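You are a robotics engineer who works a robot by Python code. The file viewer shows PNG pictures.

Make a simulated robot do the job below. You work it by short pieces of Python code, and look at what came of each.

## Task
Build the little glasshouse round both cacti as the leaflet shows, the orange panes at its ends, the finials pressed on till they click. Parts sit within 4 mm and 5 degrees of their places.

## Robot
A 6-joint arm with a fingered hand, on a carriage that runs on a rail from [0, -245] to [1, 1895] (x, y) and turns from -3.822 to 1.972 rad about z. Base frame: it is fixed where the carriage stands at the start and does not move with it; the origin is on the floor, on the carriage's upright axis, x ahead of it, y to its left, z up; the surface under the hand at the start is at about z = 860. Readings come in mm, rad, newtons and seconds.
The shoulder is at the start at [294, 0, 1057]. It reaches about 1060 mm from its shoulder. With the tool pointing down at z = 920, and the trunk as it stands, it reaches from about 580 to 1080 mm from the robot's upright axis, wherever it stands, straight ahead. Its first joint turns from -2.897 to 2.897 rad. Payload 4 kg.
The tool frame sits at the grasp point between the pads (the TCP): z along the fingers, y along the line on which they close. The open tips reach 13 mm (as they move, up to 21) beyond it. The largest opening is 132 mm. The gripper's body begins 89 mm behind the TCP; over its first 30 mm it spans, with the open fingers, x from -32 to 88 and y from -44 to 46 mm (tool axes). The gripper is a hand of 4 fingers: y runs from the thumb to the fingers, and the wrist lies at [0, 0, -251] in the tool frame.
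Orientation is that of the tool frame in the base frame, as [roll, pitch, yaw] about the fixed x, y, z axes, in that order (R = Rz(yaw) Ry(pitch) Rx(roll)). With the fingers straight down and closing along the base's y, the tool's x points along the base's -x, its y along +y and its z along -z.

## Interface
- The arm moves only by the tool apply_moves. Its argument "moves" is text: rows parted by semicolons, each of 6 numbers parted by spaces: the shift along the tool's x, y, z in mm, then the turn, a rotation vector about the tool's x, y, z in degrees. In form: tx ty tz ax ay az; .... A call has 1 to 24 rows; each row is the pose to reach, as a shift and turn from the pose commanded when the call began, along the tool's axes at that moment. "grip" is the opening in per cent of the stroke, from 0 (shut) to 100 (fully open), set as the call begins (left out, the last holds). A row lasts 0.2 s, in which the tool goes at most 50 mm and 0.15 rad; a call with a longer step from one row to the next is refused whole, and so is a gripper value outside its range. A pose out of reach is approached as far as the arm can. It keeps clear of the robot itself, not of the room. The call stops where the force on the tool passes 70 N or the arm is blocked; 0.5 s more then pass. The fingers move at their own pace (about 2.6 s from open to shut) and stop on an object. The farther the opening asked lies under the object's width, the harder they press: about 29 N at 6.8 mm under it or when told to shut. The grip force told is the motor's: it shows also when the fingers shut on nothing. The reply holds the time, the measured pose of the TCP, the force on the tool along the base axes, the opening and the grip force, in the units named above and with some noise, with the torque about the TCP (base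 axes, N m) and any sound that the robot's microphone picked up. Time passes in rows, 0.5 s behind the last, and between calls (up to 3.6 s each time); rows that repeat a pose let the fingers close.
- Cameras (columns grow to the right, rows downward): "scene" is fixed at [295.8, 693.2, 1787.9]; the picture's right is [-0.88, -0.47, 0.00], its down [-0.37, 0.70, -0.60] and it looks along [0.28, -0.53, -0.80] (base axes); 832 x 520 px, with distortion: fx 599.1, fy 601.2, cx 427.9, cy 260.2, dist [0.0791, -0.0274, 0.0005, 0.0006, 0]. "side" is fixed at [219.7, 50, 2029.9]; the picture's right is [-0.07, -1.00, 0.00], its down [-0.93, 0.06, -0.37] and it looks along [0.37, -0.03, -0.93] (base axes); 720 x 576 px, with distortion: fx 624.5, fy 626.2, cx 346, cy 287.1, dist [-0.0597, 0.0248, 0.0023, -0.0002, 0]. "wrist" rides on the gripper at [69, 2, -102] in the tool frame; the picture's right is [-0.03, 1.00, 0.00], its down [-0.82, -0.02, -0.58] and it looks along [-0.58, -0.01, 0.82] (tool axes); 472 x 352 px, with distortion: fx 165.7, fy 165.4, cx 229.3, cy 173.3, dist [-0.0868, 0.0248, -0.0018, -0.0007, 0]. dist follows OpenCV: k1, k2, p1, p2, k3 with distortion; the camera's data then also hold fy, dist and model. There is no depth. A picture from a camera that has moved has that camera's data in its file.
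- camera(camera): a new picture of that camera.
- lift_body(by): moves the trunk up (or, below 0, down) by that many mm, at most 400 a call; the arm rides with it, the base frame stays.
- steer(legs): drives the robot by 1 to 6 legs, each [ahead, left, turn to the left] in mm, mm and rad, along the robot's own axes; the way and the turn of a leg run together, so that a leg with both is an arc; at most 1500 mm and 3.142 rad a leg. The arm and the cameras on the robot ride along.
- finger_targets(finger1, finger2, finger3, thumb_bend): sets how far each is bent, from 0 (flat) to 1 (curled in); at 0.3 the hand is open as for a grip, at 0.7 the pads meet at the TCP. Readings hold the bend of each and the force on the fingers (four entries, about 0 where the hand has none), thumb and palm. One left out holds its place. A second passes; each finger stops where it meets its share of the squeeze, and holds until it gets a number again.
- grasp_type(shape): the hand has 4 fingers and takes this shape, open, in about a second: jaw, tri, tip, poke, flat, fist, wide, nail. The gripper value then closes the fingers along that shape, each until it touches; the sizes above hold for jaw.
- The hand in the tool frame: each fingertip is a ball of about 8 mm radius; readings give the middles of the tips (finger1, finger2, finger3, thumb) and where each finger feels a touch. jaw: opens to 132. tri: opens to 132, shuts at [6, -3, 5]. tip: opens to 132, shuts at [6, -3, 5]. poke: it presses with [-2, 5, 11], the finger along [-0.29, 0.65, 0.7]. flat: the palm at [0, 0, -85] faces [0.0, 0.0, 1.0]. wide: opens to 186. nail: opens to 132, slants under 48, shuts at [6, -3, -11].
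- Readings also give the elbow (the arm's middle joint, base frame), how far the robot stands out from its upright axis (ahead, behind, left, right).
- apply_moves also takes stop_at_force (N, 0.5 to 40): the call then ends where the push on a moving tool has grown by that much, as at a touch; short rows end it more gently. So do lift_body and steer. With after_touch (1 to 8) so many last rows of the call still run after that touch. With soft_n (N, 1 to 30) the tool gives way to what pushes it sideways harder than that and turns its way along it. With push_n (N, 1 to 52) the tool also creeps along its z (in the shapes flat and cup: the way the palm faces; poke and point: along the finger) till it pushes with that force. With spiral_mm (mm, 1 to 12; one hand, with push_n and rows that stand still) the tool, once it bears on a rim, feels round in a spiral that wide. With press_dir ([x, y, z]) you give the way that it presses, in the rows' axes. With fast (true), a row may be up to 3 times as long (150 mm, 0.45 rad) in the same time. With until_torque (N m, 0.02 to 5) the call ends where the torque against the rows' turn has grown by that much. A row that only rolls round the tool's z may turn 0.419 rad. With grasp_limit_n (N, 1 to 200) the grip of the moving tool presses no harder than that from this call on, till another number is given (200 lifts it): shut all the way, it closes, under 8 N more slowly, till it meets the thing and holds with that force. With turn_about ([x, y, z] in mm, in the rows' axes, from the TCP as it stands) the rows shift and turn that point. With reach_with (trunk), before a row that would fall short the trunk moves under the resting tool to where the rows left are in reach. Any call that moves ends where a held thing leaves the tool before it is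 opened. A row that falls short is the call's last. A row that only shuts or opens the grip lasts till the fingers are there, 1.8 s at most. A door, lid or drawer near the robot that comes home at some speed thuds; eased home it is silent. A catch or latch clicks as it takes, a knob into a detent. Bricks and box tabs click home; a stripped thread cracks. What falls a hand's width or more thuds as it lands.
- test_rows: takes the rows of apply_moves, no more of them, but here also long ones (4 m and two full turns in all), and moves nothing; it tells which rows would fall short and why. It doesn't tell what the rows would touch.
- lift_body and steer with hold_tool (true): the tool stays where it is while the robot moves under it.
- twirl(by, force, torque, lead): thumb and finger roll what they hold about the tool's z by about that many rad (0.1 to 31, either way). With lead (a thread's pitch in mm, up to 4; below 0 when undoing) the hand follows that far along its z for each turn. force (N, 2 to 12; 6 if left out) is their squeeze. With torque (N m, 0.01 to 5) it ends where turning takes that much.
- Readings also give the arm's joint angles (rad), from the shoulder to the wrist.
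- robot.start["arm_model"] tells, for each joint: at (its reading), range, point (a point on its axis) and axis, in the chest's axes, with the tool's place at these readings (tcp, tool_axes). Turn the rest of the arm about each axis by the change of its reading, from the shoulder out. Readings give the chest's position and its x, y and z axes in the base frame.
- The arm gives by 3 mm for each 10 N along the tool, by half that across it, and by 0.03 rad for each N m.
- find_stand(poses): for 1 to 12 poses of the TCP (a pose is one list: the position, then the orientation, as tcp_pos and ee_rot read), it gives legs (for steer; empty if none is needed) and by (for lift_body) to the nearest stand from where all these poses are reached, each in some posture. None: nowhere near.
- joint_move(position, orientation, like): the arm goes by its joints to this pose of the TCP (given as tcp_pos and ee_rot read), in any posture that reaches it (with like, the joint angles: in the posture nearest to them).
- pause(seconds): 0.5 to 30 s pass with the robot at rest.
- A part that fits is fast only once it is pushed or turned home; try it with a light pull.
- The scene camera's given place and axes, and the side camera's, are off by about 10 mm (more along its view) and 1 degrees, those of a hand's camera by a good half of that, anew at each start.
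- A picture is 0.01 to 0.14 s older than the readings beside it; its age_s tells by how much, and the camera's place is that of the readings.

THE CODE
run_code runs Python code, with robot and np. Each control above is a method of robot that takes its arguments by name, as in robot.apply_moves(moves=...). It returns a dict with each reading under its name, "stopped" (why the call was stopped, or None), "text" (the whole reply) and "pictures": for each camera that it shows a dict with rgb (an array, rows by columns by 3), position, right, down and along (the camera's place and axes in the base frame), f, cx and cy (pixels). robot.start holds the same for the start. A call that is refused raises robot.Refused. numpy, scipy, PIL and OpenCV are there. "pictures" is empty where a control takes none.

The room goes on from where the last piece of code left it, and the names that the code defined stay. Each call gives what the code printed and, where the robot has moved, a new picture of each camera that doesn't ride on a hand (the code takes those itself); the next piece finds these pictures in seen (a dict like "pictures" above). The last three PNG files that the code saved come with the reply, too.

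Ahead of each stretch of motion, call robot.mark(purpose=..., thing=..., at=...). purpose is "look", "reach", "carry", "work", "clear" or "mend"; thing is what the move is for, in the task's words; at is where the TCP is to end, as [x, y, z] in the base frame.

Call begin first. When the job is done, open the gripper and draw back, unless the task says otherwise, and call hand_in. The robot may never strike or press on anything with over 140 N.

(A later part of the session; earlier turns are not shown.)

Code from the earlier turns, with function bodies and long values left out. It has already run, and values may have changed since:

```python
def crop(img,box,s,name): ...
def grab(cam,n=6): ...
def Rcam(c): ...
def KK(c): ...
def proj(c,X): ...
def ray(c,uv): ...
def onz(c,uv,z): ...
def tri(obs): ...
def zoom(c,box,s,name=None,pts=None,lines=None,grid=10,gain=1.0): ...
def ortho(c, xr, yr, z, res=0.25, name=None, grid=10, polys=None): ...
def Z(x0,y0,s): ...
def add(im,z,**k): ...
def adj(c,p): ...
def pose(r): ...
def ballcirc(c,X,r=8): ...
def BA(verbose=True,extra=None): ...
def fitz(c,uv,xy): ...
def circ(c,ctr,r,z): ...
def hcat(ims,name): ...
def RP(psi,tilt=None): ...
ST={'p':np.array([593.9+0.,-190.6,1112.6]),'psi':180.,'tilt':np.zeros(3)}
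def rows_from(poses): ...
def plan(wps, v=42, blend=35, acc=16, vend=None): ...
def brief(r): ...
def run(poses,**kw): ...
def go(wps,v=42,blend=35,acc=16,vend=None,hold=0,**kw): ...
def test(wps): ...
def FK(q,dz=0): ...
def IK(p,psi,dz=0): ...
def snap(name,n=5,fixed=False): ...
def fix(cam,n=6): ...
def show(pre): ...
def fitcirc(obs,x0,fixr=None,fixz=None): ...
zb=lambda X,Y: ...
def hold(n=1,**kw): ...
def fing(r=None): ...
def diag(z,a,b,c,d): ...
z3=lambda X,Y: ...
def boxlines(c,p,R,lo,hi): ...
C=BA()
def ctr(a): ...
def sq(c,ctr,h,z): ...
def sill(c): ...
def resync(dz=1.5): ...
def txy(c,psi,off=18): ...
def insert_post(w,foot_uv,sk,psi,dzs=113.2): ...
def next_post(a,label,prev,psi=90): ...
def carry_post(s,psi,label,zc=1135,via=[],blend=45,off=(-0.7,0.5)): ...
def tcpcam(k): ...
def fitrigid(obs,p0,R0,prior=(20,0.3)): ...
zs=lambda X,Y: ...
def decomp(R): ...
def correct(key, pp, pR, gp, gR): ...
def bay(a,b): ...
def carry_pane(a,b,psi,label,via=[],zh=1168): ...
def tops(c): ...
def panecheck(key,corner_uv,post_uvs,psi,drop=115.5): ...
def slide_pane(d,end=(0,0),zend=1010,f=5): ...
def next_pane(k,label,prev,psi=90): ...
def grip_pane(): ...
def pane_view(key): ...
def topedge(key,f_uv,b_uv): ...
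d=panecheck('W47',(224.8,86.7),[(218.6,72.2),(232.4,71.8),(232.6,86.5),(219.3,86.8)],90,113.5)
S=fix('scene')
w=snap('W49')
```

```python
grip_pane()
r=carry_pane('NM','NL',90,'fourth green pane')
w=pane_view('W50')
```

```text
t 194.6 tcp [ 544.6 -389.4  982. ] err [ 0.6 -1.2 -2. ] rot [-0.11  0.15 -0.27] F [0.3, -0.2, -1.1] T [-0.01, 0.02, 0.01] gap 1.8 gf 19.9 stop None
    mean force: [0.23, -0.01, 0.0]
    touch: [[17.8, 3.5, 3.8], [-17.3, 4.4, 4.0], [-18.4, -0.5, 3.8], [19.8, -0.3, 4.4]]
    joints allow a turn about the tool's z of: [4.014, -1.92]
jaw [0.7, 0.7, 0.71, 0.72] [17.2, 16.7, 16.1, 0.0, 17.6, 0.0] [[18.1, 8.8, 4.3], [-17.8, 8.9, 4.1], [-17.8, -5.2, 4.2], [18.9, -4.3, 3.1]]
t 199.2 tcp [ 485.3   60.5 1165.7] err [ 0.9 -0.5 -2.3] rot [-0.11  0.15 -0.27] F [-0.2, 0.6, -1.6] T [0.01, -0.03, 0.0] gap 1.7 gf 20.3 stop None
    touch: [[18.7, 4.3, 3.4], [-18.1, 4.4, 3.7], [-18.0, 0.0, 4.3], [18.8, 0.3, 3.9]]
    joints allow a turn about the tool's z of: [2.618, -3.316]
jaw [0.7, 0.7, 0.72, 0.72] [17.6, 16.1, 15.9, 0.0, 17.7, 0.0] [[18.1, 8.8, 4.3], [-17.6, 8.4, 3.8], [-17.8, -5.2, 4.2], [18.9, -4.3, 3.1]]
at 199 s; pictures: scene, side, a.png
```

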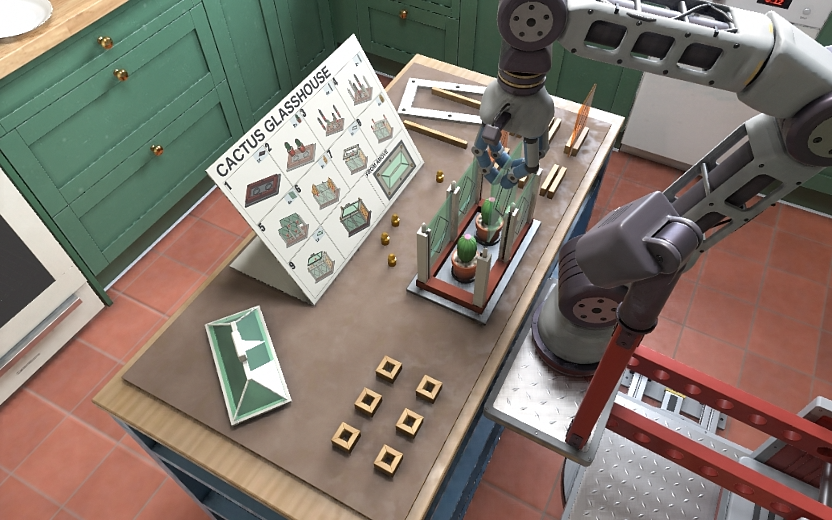

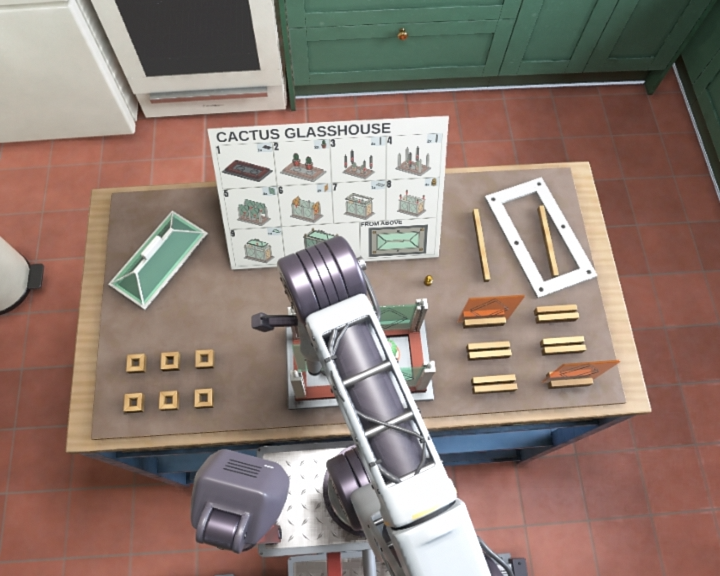

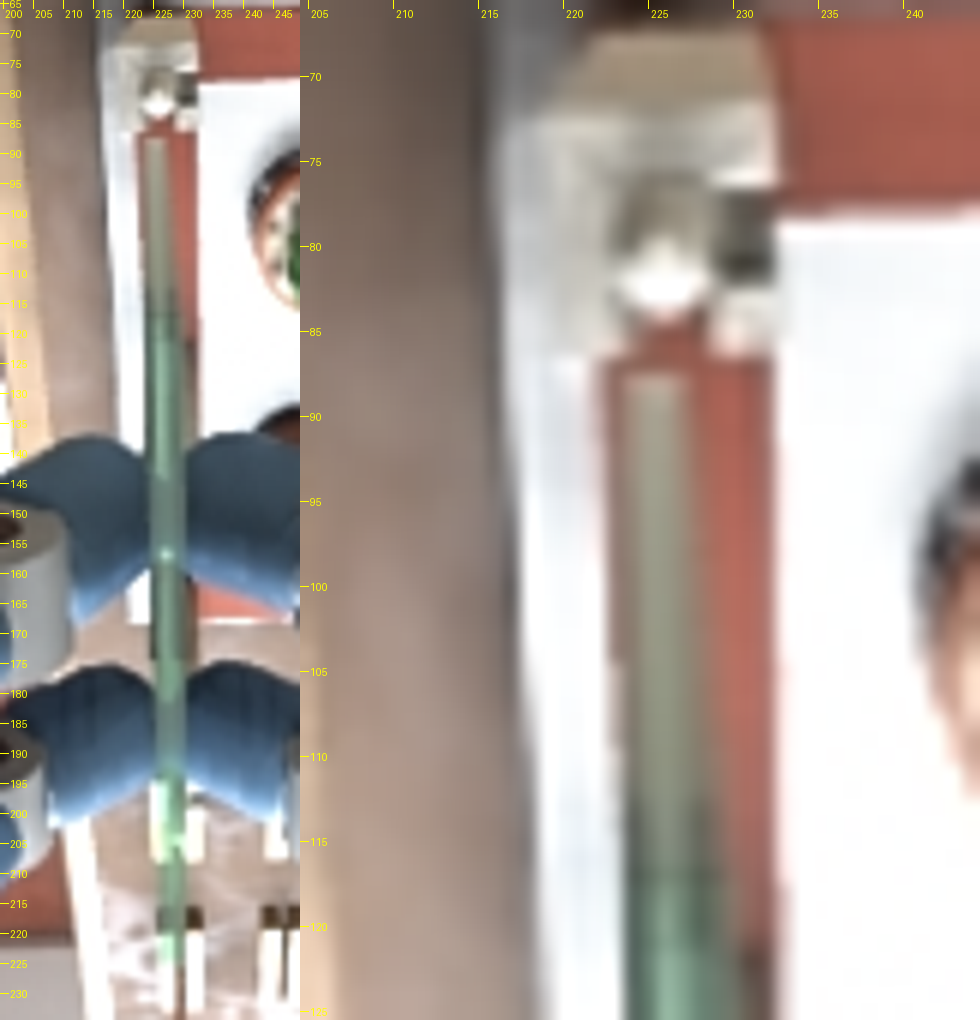

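```python
topedge('W50',(226.7,117),(228.2,225))
d=panecheck('W50',(225.4,87.3),[(219,72.2),(232.6,71.5),(232.8,86.4),(219.6,86.6)],90,113.5)
def slide_pane(d,end=(0,0),dpsi=0,zend=1010,f=5):
    p=ST['p'].copy(); a=p[:2]+d; b=p[:2]+np.array(end); psi=ST['psi']+dpsi
    zs=[1164,1158,1152,1146,1141,1136]; P=[(np.r_[a,z],psi,ST['tilt'].copy()) for z in zs]
    for z in list(np.linspace(1126,1026,11))+[1021,1017,1013.5,zend]:
        k=min(1,(1136-z)/120); P.append((np.r_[a+(b-a)*k,z],psi,ST['tilt'].copy()))
    r=run(P,stop_at_force=f); fing()
    if r['stopped']: ST['p'][2]=r['tcp_pos'][2]+1.7
    return r
r=slide_pane(np.array([d[0]+0.6,min(d[1],1.2)]),end=(-1.4,0.7),dpsi=0.8)
w=snap('W51'); S=fix('scene')
hcat([zoom(w,(190,65,260,245),6,grid=5),zoom(S,(455,180,535,315),8)],'a.png')
```

```text
top edge in tool [[49.1, 3.2, -12.1], [-53.8, 1.8, -11.9]] yaw -0.79
corner [ 485.2  108.8 1052.1] post [[476.8, 124.1, 1026.3], [494.7, 124.5, 1026.3], [494.8, 106.3, 1026.3], [476.6, 106.4, 1026.3]] shift [0.53 1.46]
t 206.5 tcp [ 484.6   59.8 1009. ] err [ 1.6 -1.9 -1. ] rot [-0.17 -0.03 -0.22] F [-0.1, -0.4, 0.8] T [0.04, 0.02, 0.01] gap 1.6 gf 20.0 stop stopped in row 21: the force on the tool changed by as much as was asked; the commanded pose now lies on the row's line, as far along as the tool got
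    touch: [[17.5, 3.1, 4.1], [-18.8, 4.1, 3.7], [-18.5, 0.2, 3.8], [18.5, 0.3, 4.2]]
    joints allow a turn about the tool's z of: [2.618, -3.316]
    stopped in row 21: the force on the tool changed by as much as was asked; the commanded pose now lies on the row's line, as far along as the tool got
jaw [0.7, 0.7, 0.71, 0.72] [18.6, 15.8, 15.9, 0.1, 18.7, 0.0] [[18.1, 8.8, 4.3], [-17.6, 8.4, 3.8], [-17.8, -5.2, 4.2], [18.9, -4.3, 3.1]]
at 207 s; pictures: scene, side, a.png
```

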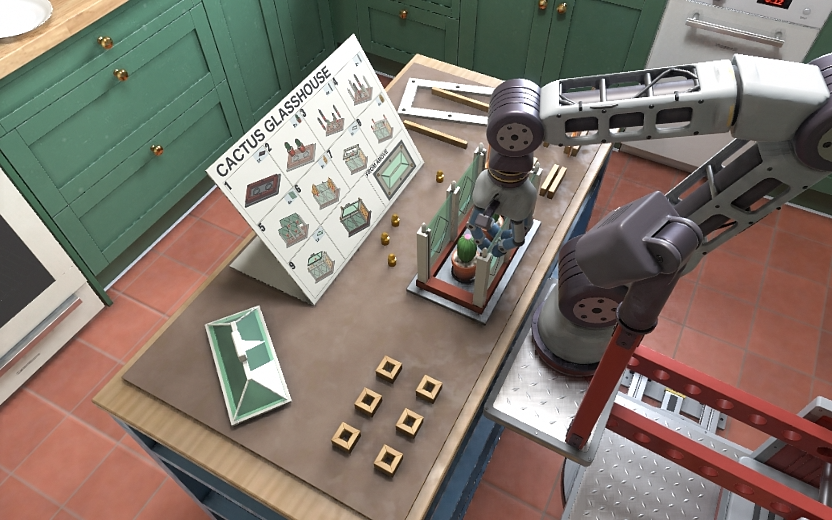

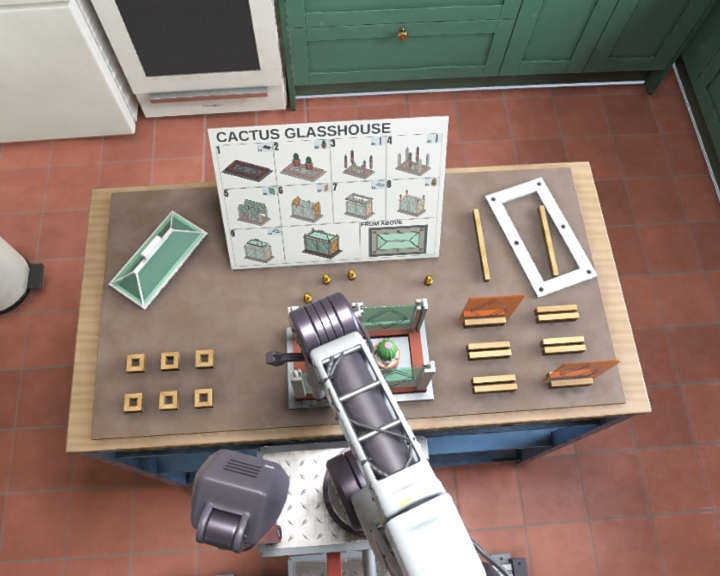

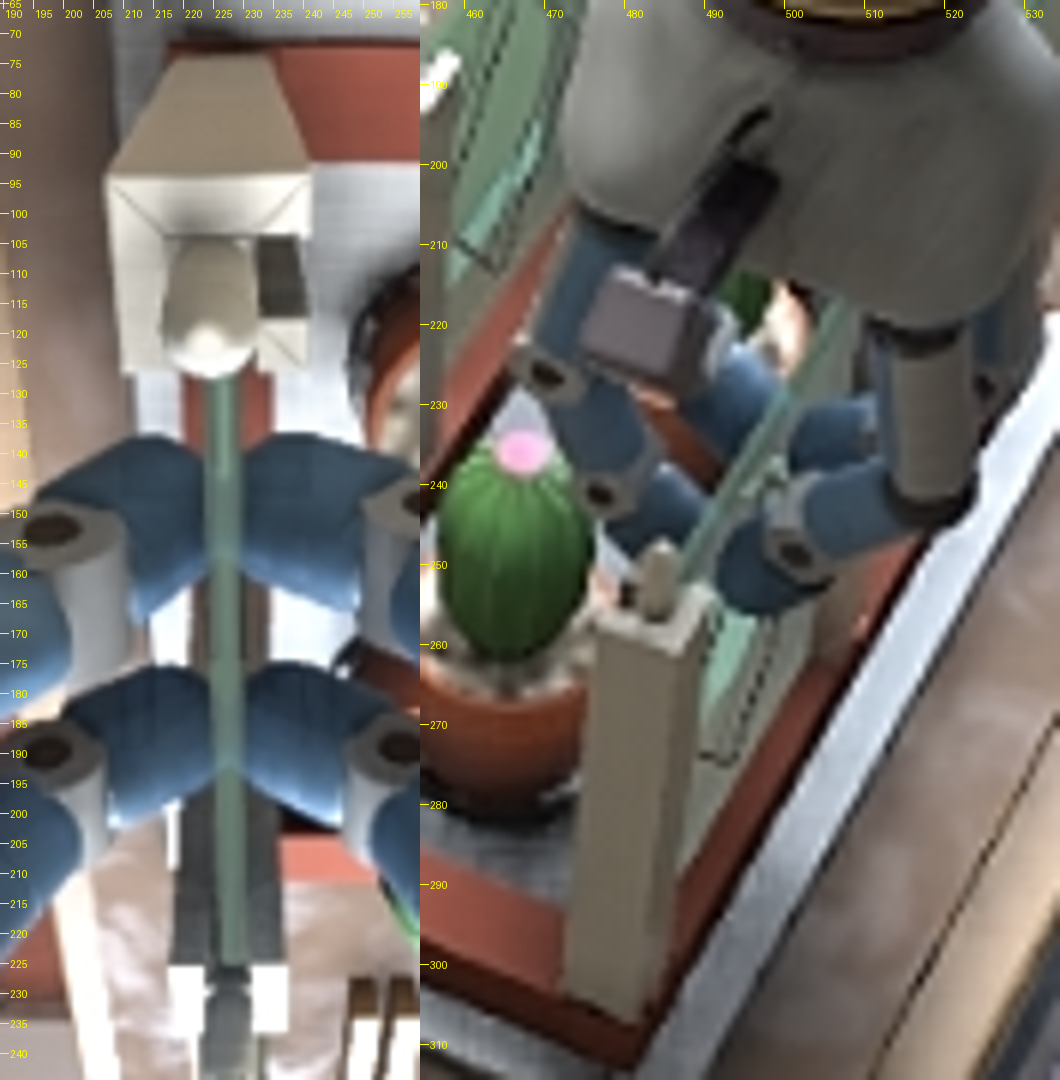

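```python
r=next_pane('O2','first orange pane','fourth green pane')
w=snap('W52'); hcat([zoom(C['W39'],(190,65,260,235),6,grid=5),zoom(w,(190,65,260,235),6,grid=5)],'a.png')
```

```text
t 207.9 tcp [ 484.6   59.8 1008.8] err [ 1.6 -1.9 -1.9] rot [-0.17 -0.03 -0.22] F [0.4, 0.3, 0.2] T [0.01, 0.01, 0.01] gap 29.2 gf 0.1 stop None
    mean force: [-0.06, 0.03, 0.86]
    joints allow a turn about the tool's z of: [2.618, -3.316]
t 212.4 tcp [ 479.7 -389.9  982.8] err [ 0.9 -1.9 -1.2] rot [0.17 0.03 0.13] F [-0.2, 0.0, 0.3] T [-0.03, 0.03, 0.02] gap 29.1 gf 0.0 stop None
    joints allow a turn about the tool's z of: [4.189, -1.745]
at 212 s; pictures: scene, side, a.png
```

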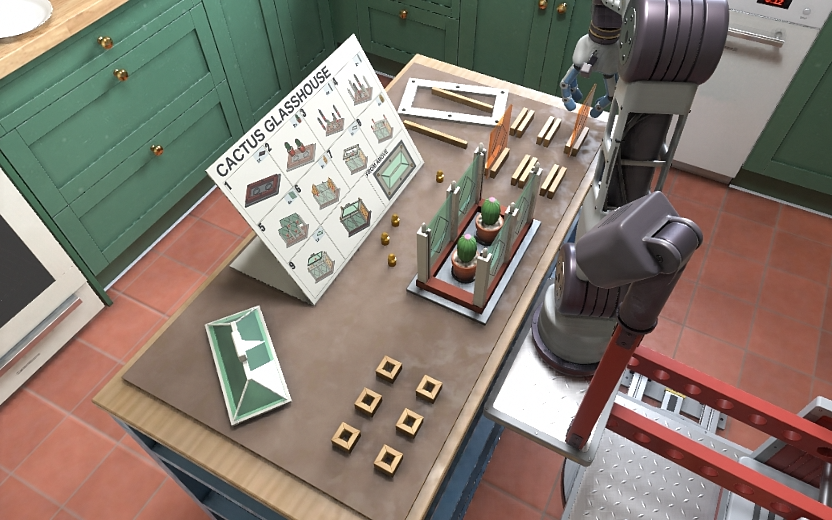

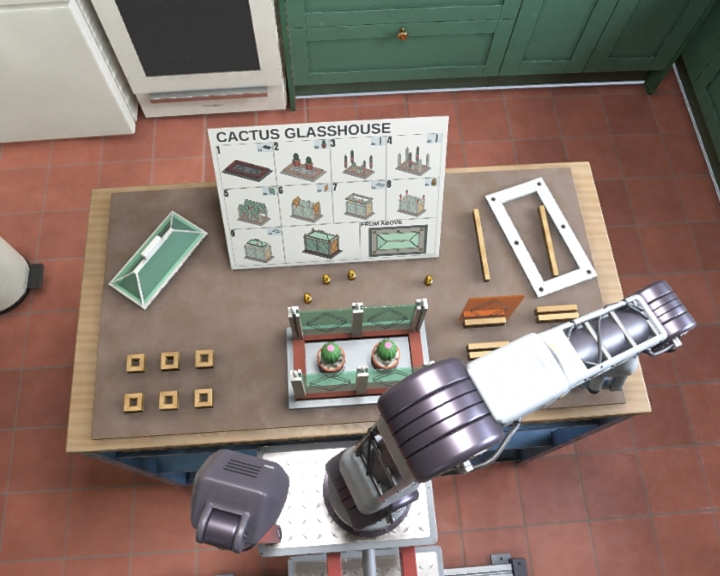

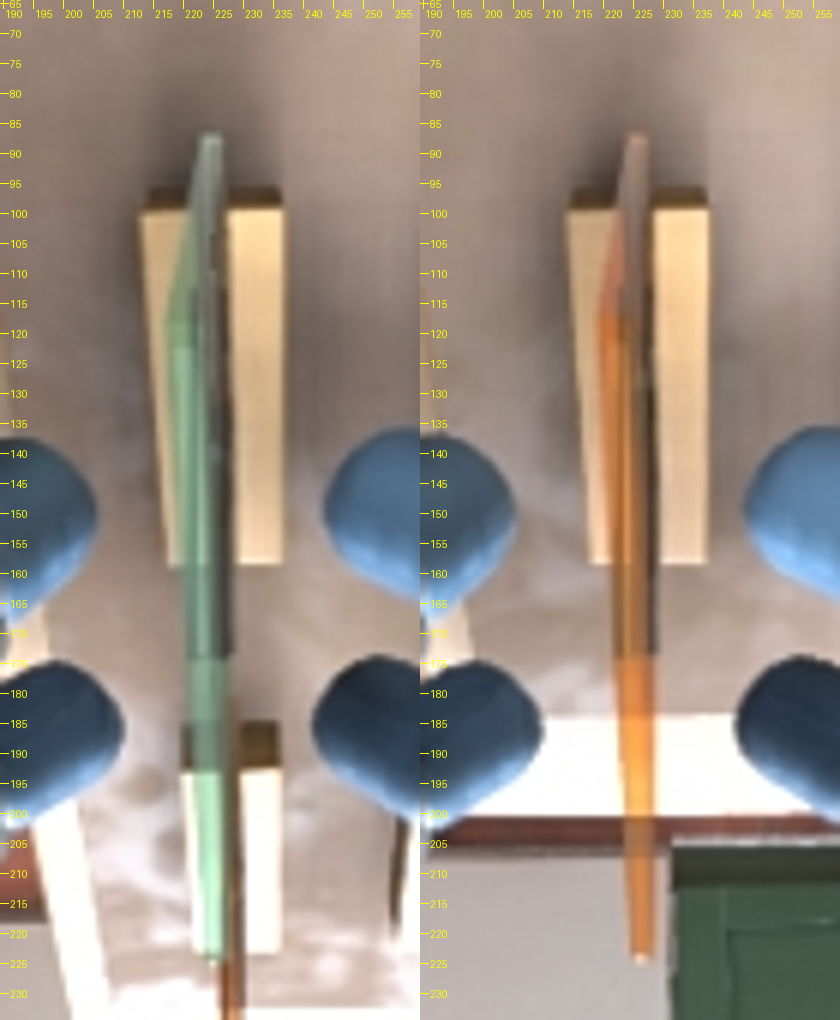

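```python
grip_pane()
r=carry_pane('NL','FL',180,'first orange pane')
w=pane_view('W53')
```

```text
t 214.5 tcp [ 480.1 -389.6  982.7] err [ 1.3 -1.6 -1.3] rot [0.17 0.03 0.13] F [0.5, 0.2, 0.2] T [0.04, -0.01, 0.06] gap 0.0 gf 20.3 stop None
    mean force: [0.09, 0.16, 0.12]
    touch: [[19.6, 2.0, 5.3], [-18.3, 1.7, 4.8], [-19.1, -1.9, 3.7], [19.2, -2.7, 5.0]]
    joints allow a turn about the tool's z of: [4.189, -1.745]
jaw [0.7, 0.71, 0.71, 0.7] [18.4, 17.8, 17.0, 0.0, 19.0, 0.0] [[18.4, 7.0, 3.9], [-18.5, 6.5, 4.7], [-18.3, -6.8, 3.9], [18.8, -5.6, 4.5]]
t 219.6 tcp [ 541.3  115.6 1166. ] err [ 2.1 -0.4 -2. ] rot [ 0.09 -0.17  0.09] F [-0.4, -0.9, -2.1] T [-0.04, 0.0, -0.01] gap 0.0 gf 20.2 stop None
    touch: [[19.1, 2.7, 4.7], [-17.7, 1.6, 5.1], [-18.7, -1.8, 4.0], [18.2, -0.5, 4.8]]
    joints allow a turn about the tool's z of: [4.014, -1.92]
jaw [0.7, 0.71, 0.71, 0.7] [19.6, 17.6, 16.7, 0.0, 20.6, 0.1] [[18.4, 7.0, 3.9], [-18.0, 6.1, 4.6], [-18.3, -6.8, 3.9], [18.5, -5.8, 4.4]]
at 220 s; pictures: scene, side, a.png
```

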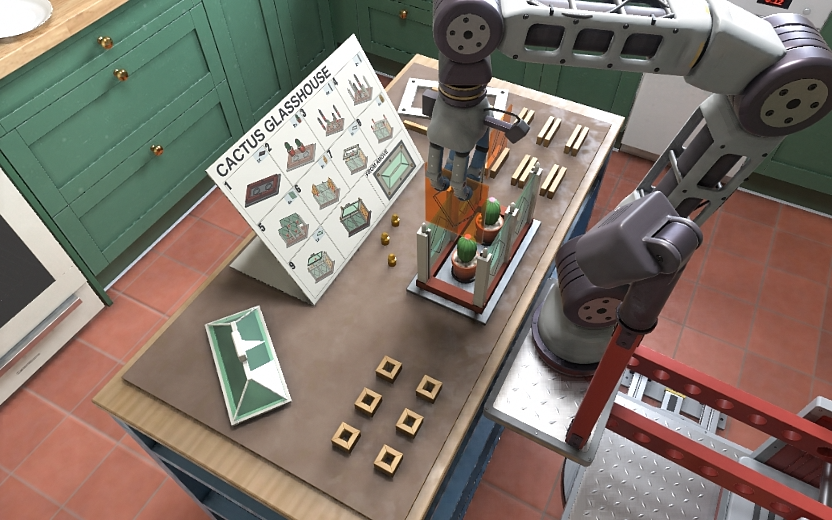

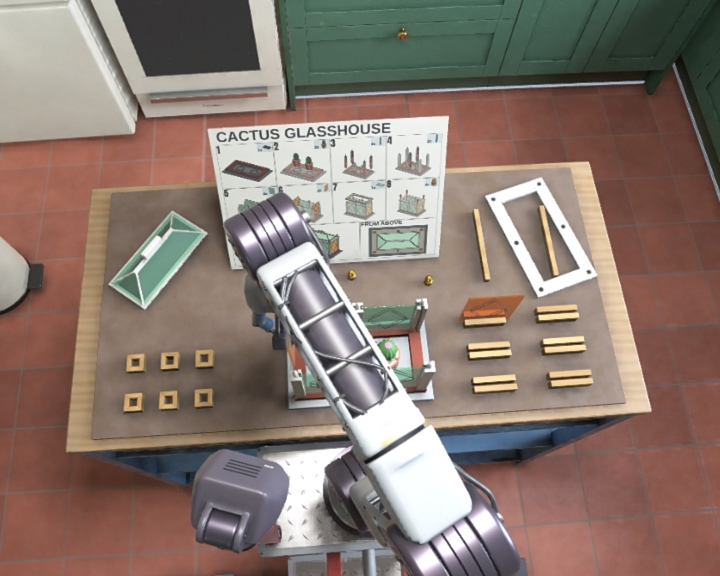

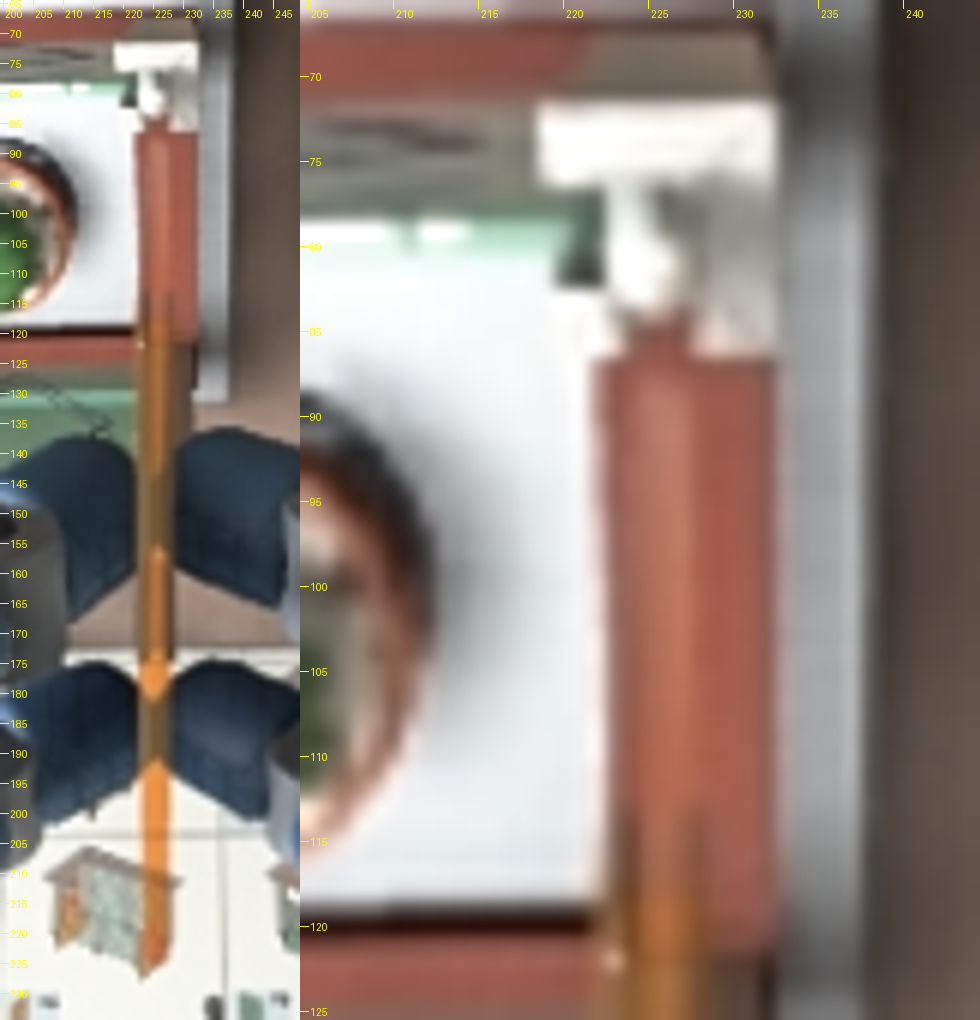

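```python
topedge('W53',(225.2,118),(225.3,224))
d=panecheck('W53',(225.9,87.3),[(218.4,71.6),(232.4,71.3),(232.6,86.4),(219.2,86.6)],180,113.5)
r=slide_pane(np.array([max(d[0],-1.1),d[1]+1.2]),end=(-0.7,-0.3),dpsi=1.4)
w=snap('W54'); S=fix('scene')
hcat([zoom(w,(190,65,260,245),6,grid=5),zoom(S,(405,190,505,325),8)],'a.png')
```

```text
top edge in tool [[48.5, 2.3, -12.0], [-52.2, -1.0, -11.9]] yaw -1.85
corner [ 492.   115.7 1052.6] post [[476.1, 105.8, 1026.8], [476.1, 124.3, 1026.8], [494.5, 124.4, 1026.8], [494.5, 106.0, 1026.8]] shift [-1.74 -0.58]
t 226.9 tcp [ 540.4  114.1 1009.2] err [ 1.9 -1.6 -0.8] rot [ 0.04 -0.17  0.07] F [-0.2, -0.7, 0.3] T [0.02, -0.01, 0.02] gap 0.0 gf 19.9 stop stopped in row 21: the force on the tool changed by as much as was asked; the commanded pose now lies on the row's line, as far along as the tool got
    touch: [[19.4, 3.5, 4.8], [-17.5, 2.3, 6.0], [-19.2, -1.7, 5.1], [18.4, 0.0, 5.4]]
    joints allow a turn about the tool's z of: [4.014, -1.745]
    stopped in row 21: the force on the tool changed by as much as was asked; the commanded pose now lies on the row's line, as far along as the tool got
jaw [0.7, 0.71, 0.71, 0.7] [21.2, 17.2, 16.1, 0.1, 22.1, 0.0] [[18.4, 7.0, 3.9], [-18.0, 6.1, 4.6], [-18.3, -7.1, 4.6], [19.1, -5.8, 4.9]]
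at 227 s; pictures: scene, side, a.png
```

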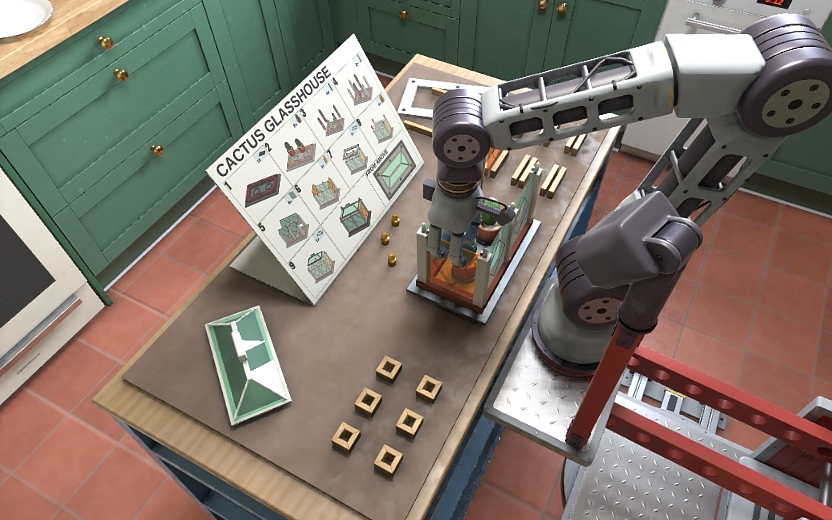

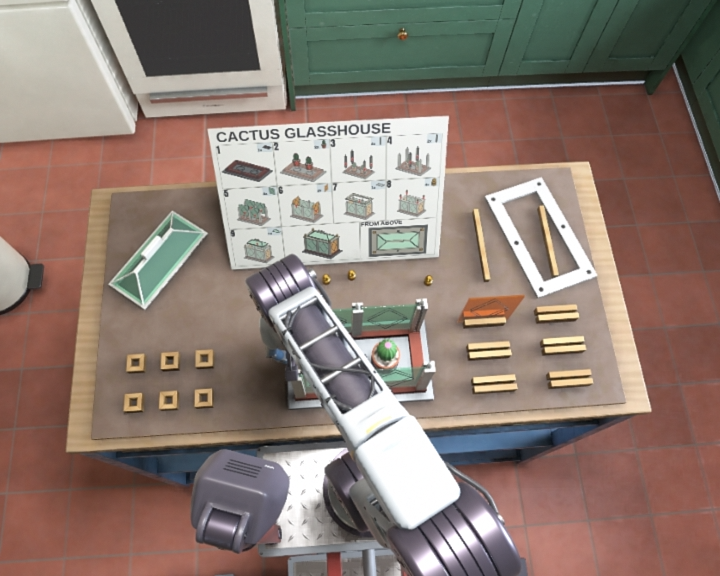

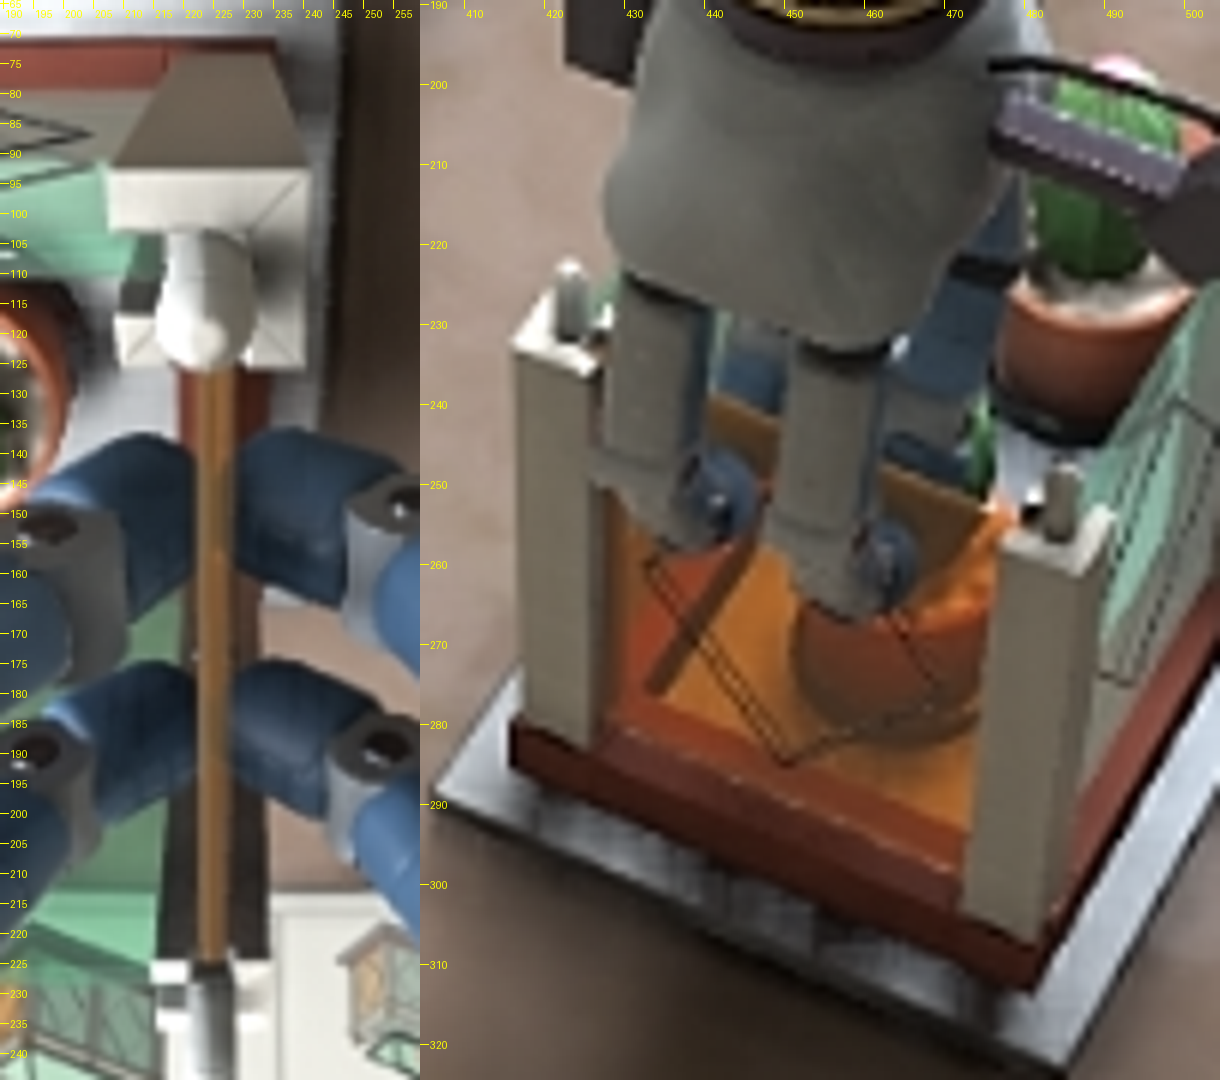

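```python
r=next_pane('O1','second orange pane','first orange pane')
w=snap('W55'); hcat([zoom(C['W39'],(190,65,260,235),6,grid=5),zoom(w,(190,65,260,235),6,grid=5)],'a.png')
zoom(w,(230,90,472,260),6,'b.png',grid=10)
```

```text
t 228.4 tcp [ 540.5  114.  1009. ] err [ 2.  -1.7 -1.9] rot [-0.03 -0.17  0.07] F [-0.3, -0.6, 0.2] T [0.0, 0.02, 0.0] gap 29.9 gf 0.0 stop None
    mean force: [-0.32, 0.2, 0.79]
    joints allow a turn about the tool's z of: [4.014, -1.745]
t 233.0 tcp [ 610.4 -245.2  983.3] err [ 1.3 -2.  -0.7] rot [-0.12  0.26  0.3 ] F [-0.2, 0.8, 0.4] T [-0.01, 0.02, -0.01] gap 30.4 gf 0.1 stop None
    joints allow a turn about the tool's z of: [3.665, -2.269]
at 233 s; pictures: scene, side, a.png, b.png
```

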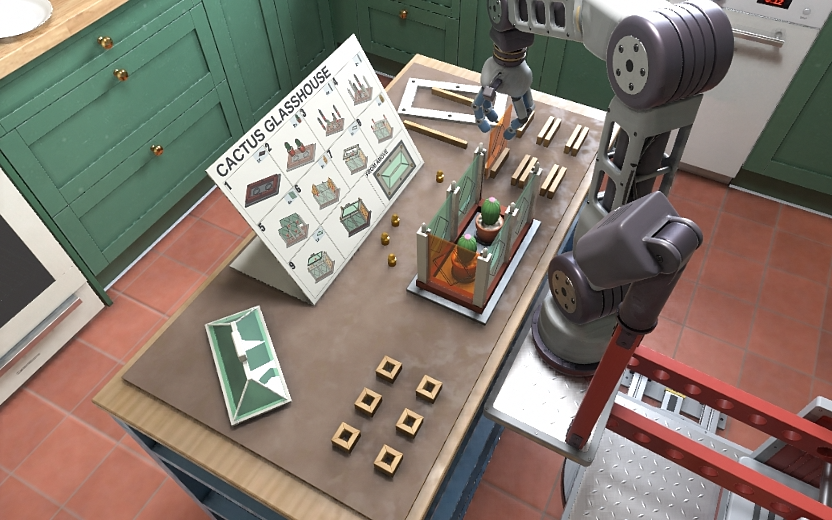

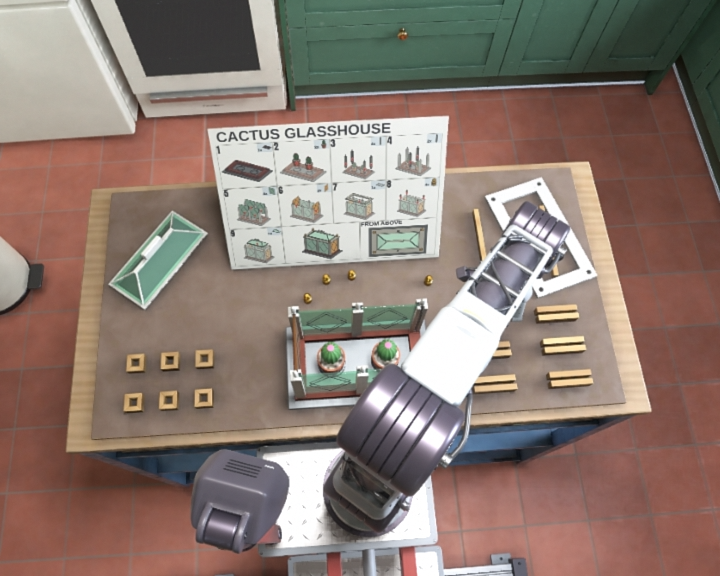

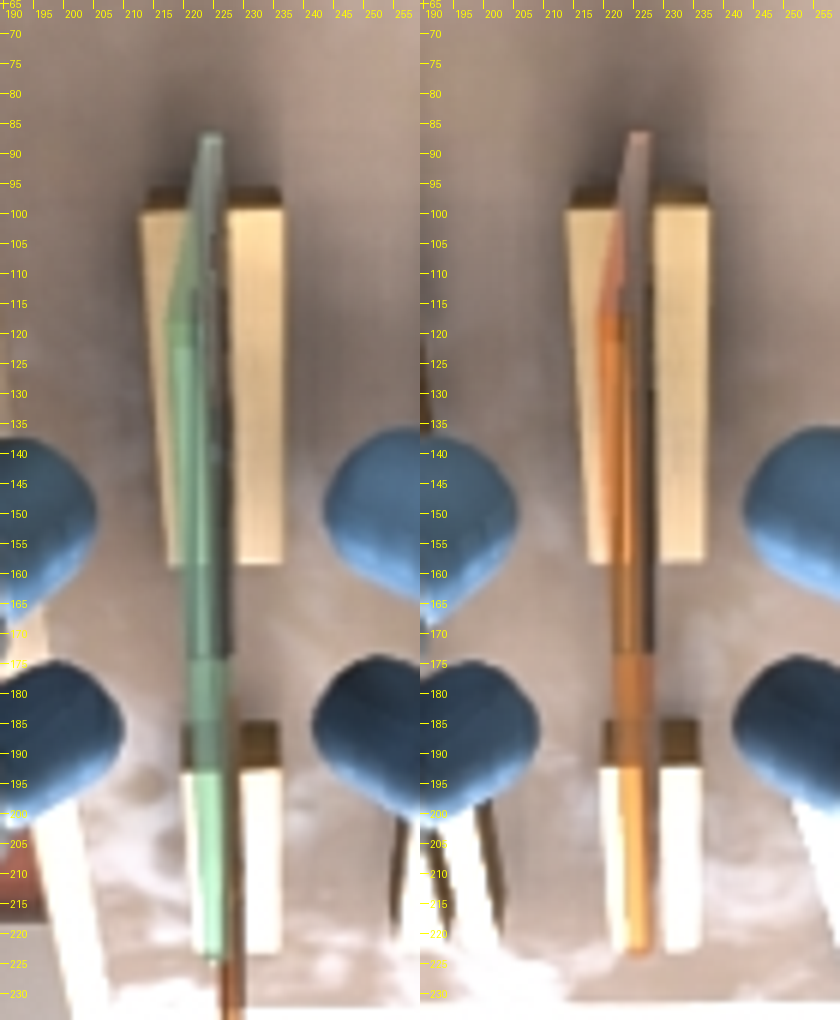

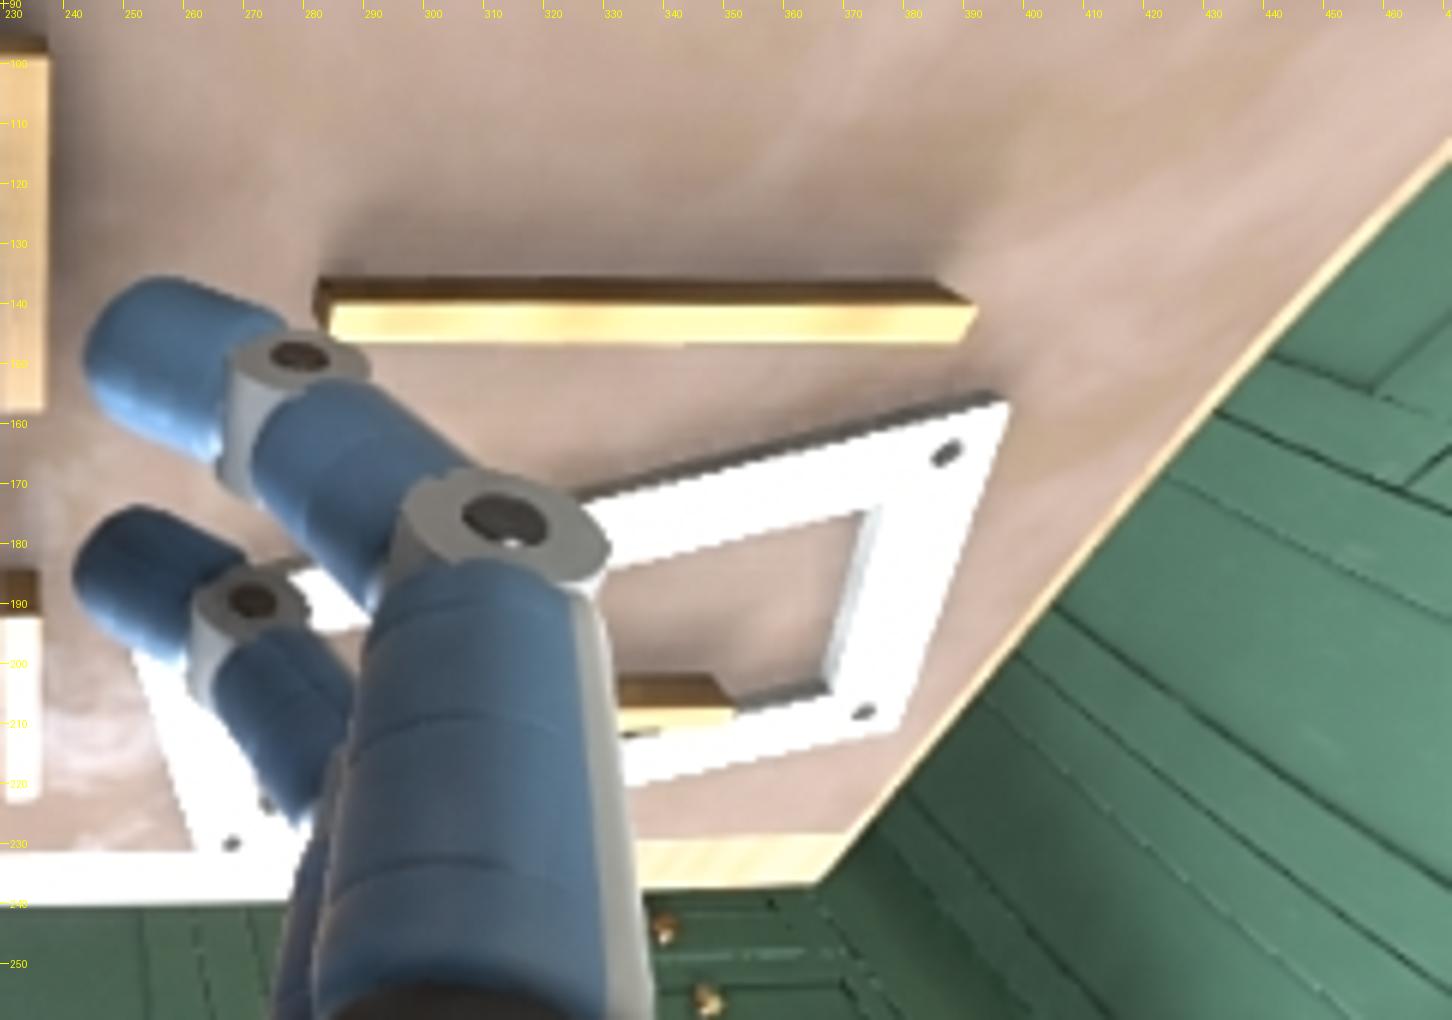

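```python
grip_pane()
r=carry_pane('NR','FR',180,'second orange pane')
w=pane_view('W56')
```

```text
t 235.8 tcp [ 610.5 -245.1  983.1] err [ 1.4 -1.9 -0.9] rot [-0.11  0.09 -0.1 ] F [0.3, -0.2, -0.9] T [0.01, -0.02, 0.04] gap 1.6 gf 20.3 stop None
    mean force: [0.17, 0.22, 0.0]
    touch: [[18.1, 1.1, 5.5], [-17.9, 0.3, 4.8], [-17.9, -3.9, 3.9], [19.4, -3.1, 3.8]]
    joints allow a turn about the tool's z of: [3.665, -2.269]
jaw [0.71, 0.71, 0.7, 0.69] [17.4, 17.5, 17.0, 0.0, 17.6, 0.0] [[17.2, 6.4, 4.6], [-19.1, 4.8, 5.0], [-17.9, -7.8, 4.1], [18.9, -7.3, 4.0]]
t 240.8 tcp [ 540.9 -105.6 1166.9] err [ 1.5 -1.8 -1.1] rot [ 0.32 -0.06 -0.21] F [0.3, -1.0, -0.7] T [0.0, 0.01, -0.01] gap 1.7 gf 19.8 stop None
    touch: [[17.1, 1.3, 5.4], [-17.7, 1.2, 5.4], [-17.7, -2.2, 4.8], [19.2, -3.1, 4.2]]
    joints allow a turn about the tool's z of: [4.887, -0.873]
jaw [0.71, 0.71, 0.7, 0.69] [17.4, 17.4, 17.5, 0.1, 17.5, 0.0] [[17.2, 6.4, 4.6], [-19.1, 4.8, 5.0], [-17.9, -7.8, 4.1], [18.9, -7.3, 4.0]]
at 241 s; pictures: scene, side, a.png
```

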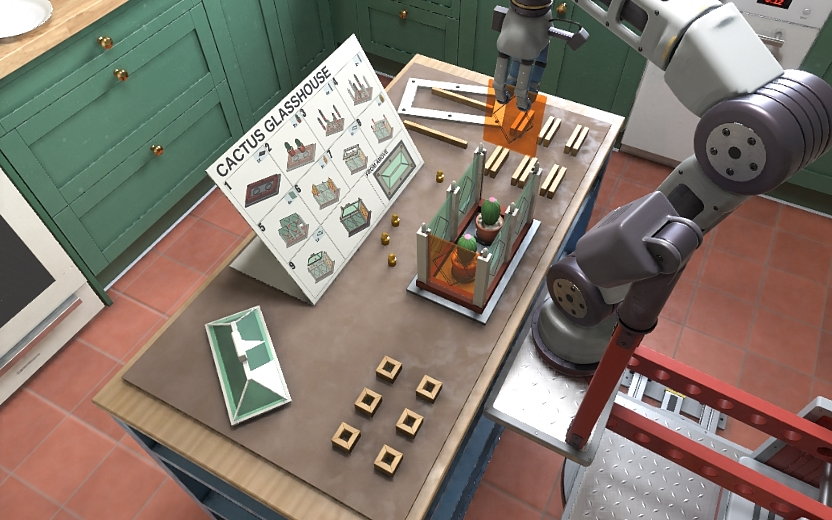

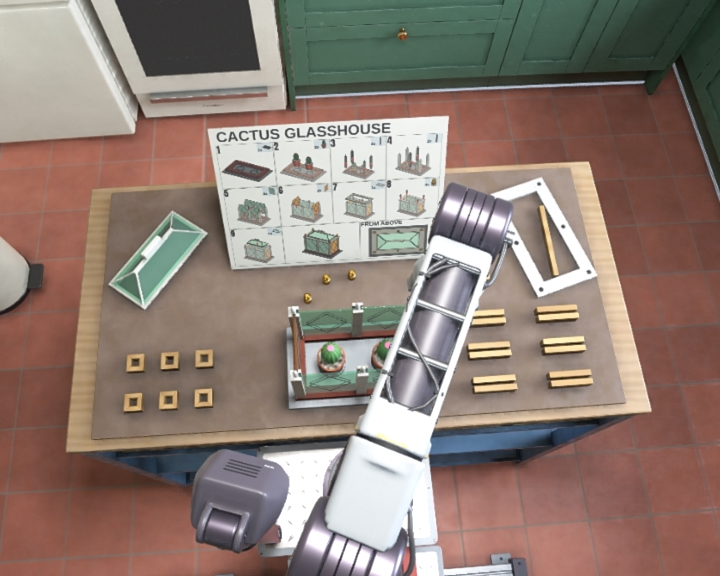

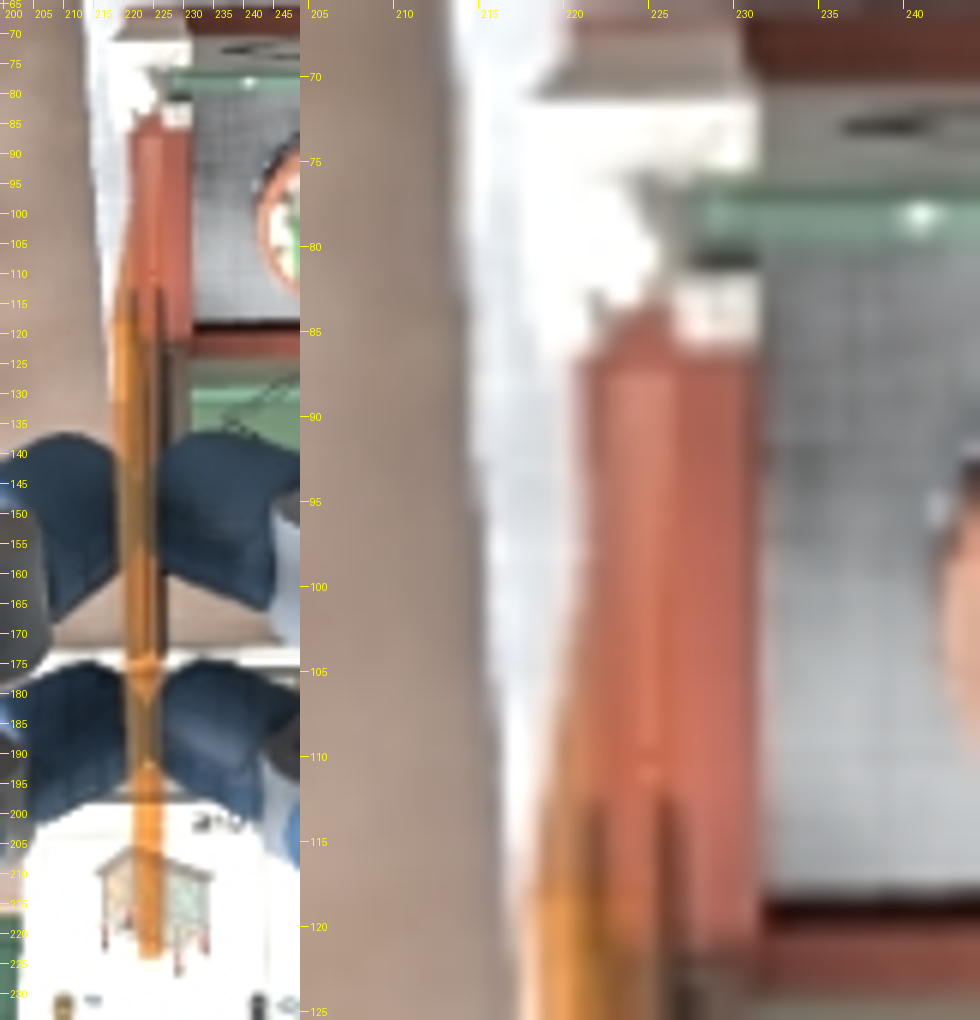

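```python
topedge('W56',(221.3,118),(224.4,224))
d=panecheck('W56',(224.5,87.3),[(217.6,71.4),(231.5,71.2),(231.6,86.1),(218.3,86.3)],180,113.5)
r=slide_pane(np.array([max(d[0],-1.3),d[1]+0.6]),end=(-0.9,0.3),dpsi=0.7)
w=snap('W57'); S=fix('scene')
hcat([zoom(w,(190,65,260,245),6,grid=5),zoom(S,(460,110,560,245),8)],'a.png')
```

```text
top edge in tool [[48.5, -0.1, -12.0], [-52.1, -1.8, -12.0]] yaw -1.01
corner [ 492.3 -103.8 1052.6] post [[476.1, -112.8, 1026.8], [476.3, -94.5, 1026.8], [494.5, -94.6, 1026.8], [494.3, -112.9, 1026.8]] shift [-2.04  0.13]
t 247.8 tcp [ 539.5 -105.4 1010.8] err [ 1.  -2.   0.8] rot [ 0.09 -0.23 -0.09] F [0.0, 0.2, 3.2] T [0.04, 0.01, 0.01] gap 2.2 gf 19.7 stop None
    touch: [[17.8, 0.9, 5.1], [-18.1, 0.9, 4.0], [-18.3, -3.0, 3.7], [19.3, -2.9, 4.1]]
    joints allow a turn about the tool's z of: [4.887, -0.873]
jaw [0.71, 0.71, 0.7, 0.69] [18.6, 18.1, 18.2, 0.1, 18.3, 0.0] [[17.2, 6.4, 4.6], [-19.1, 4.8, 5.0], [-17.9, -7.8, 4.1], [18.9, -7.3, 4.0]]
at 248 s; pictures: scene, side, a.png
```

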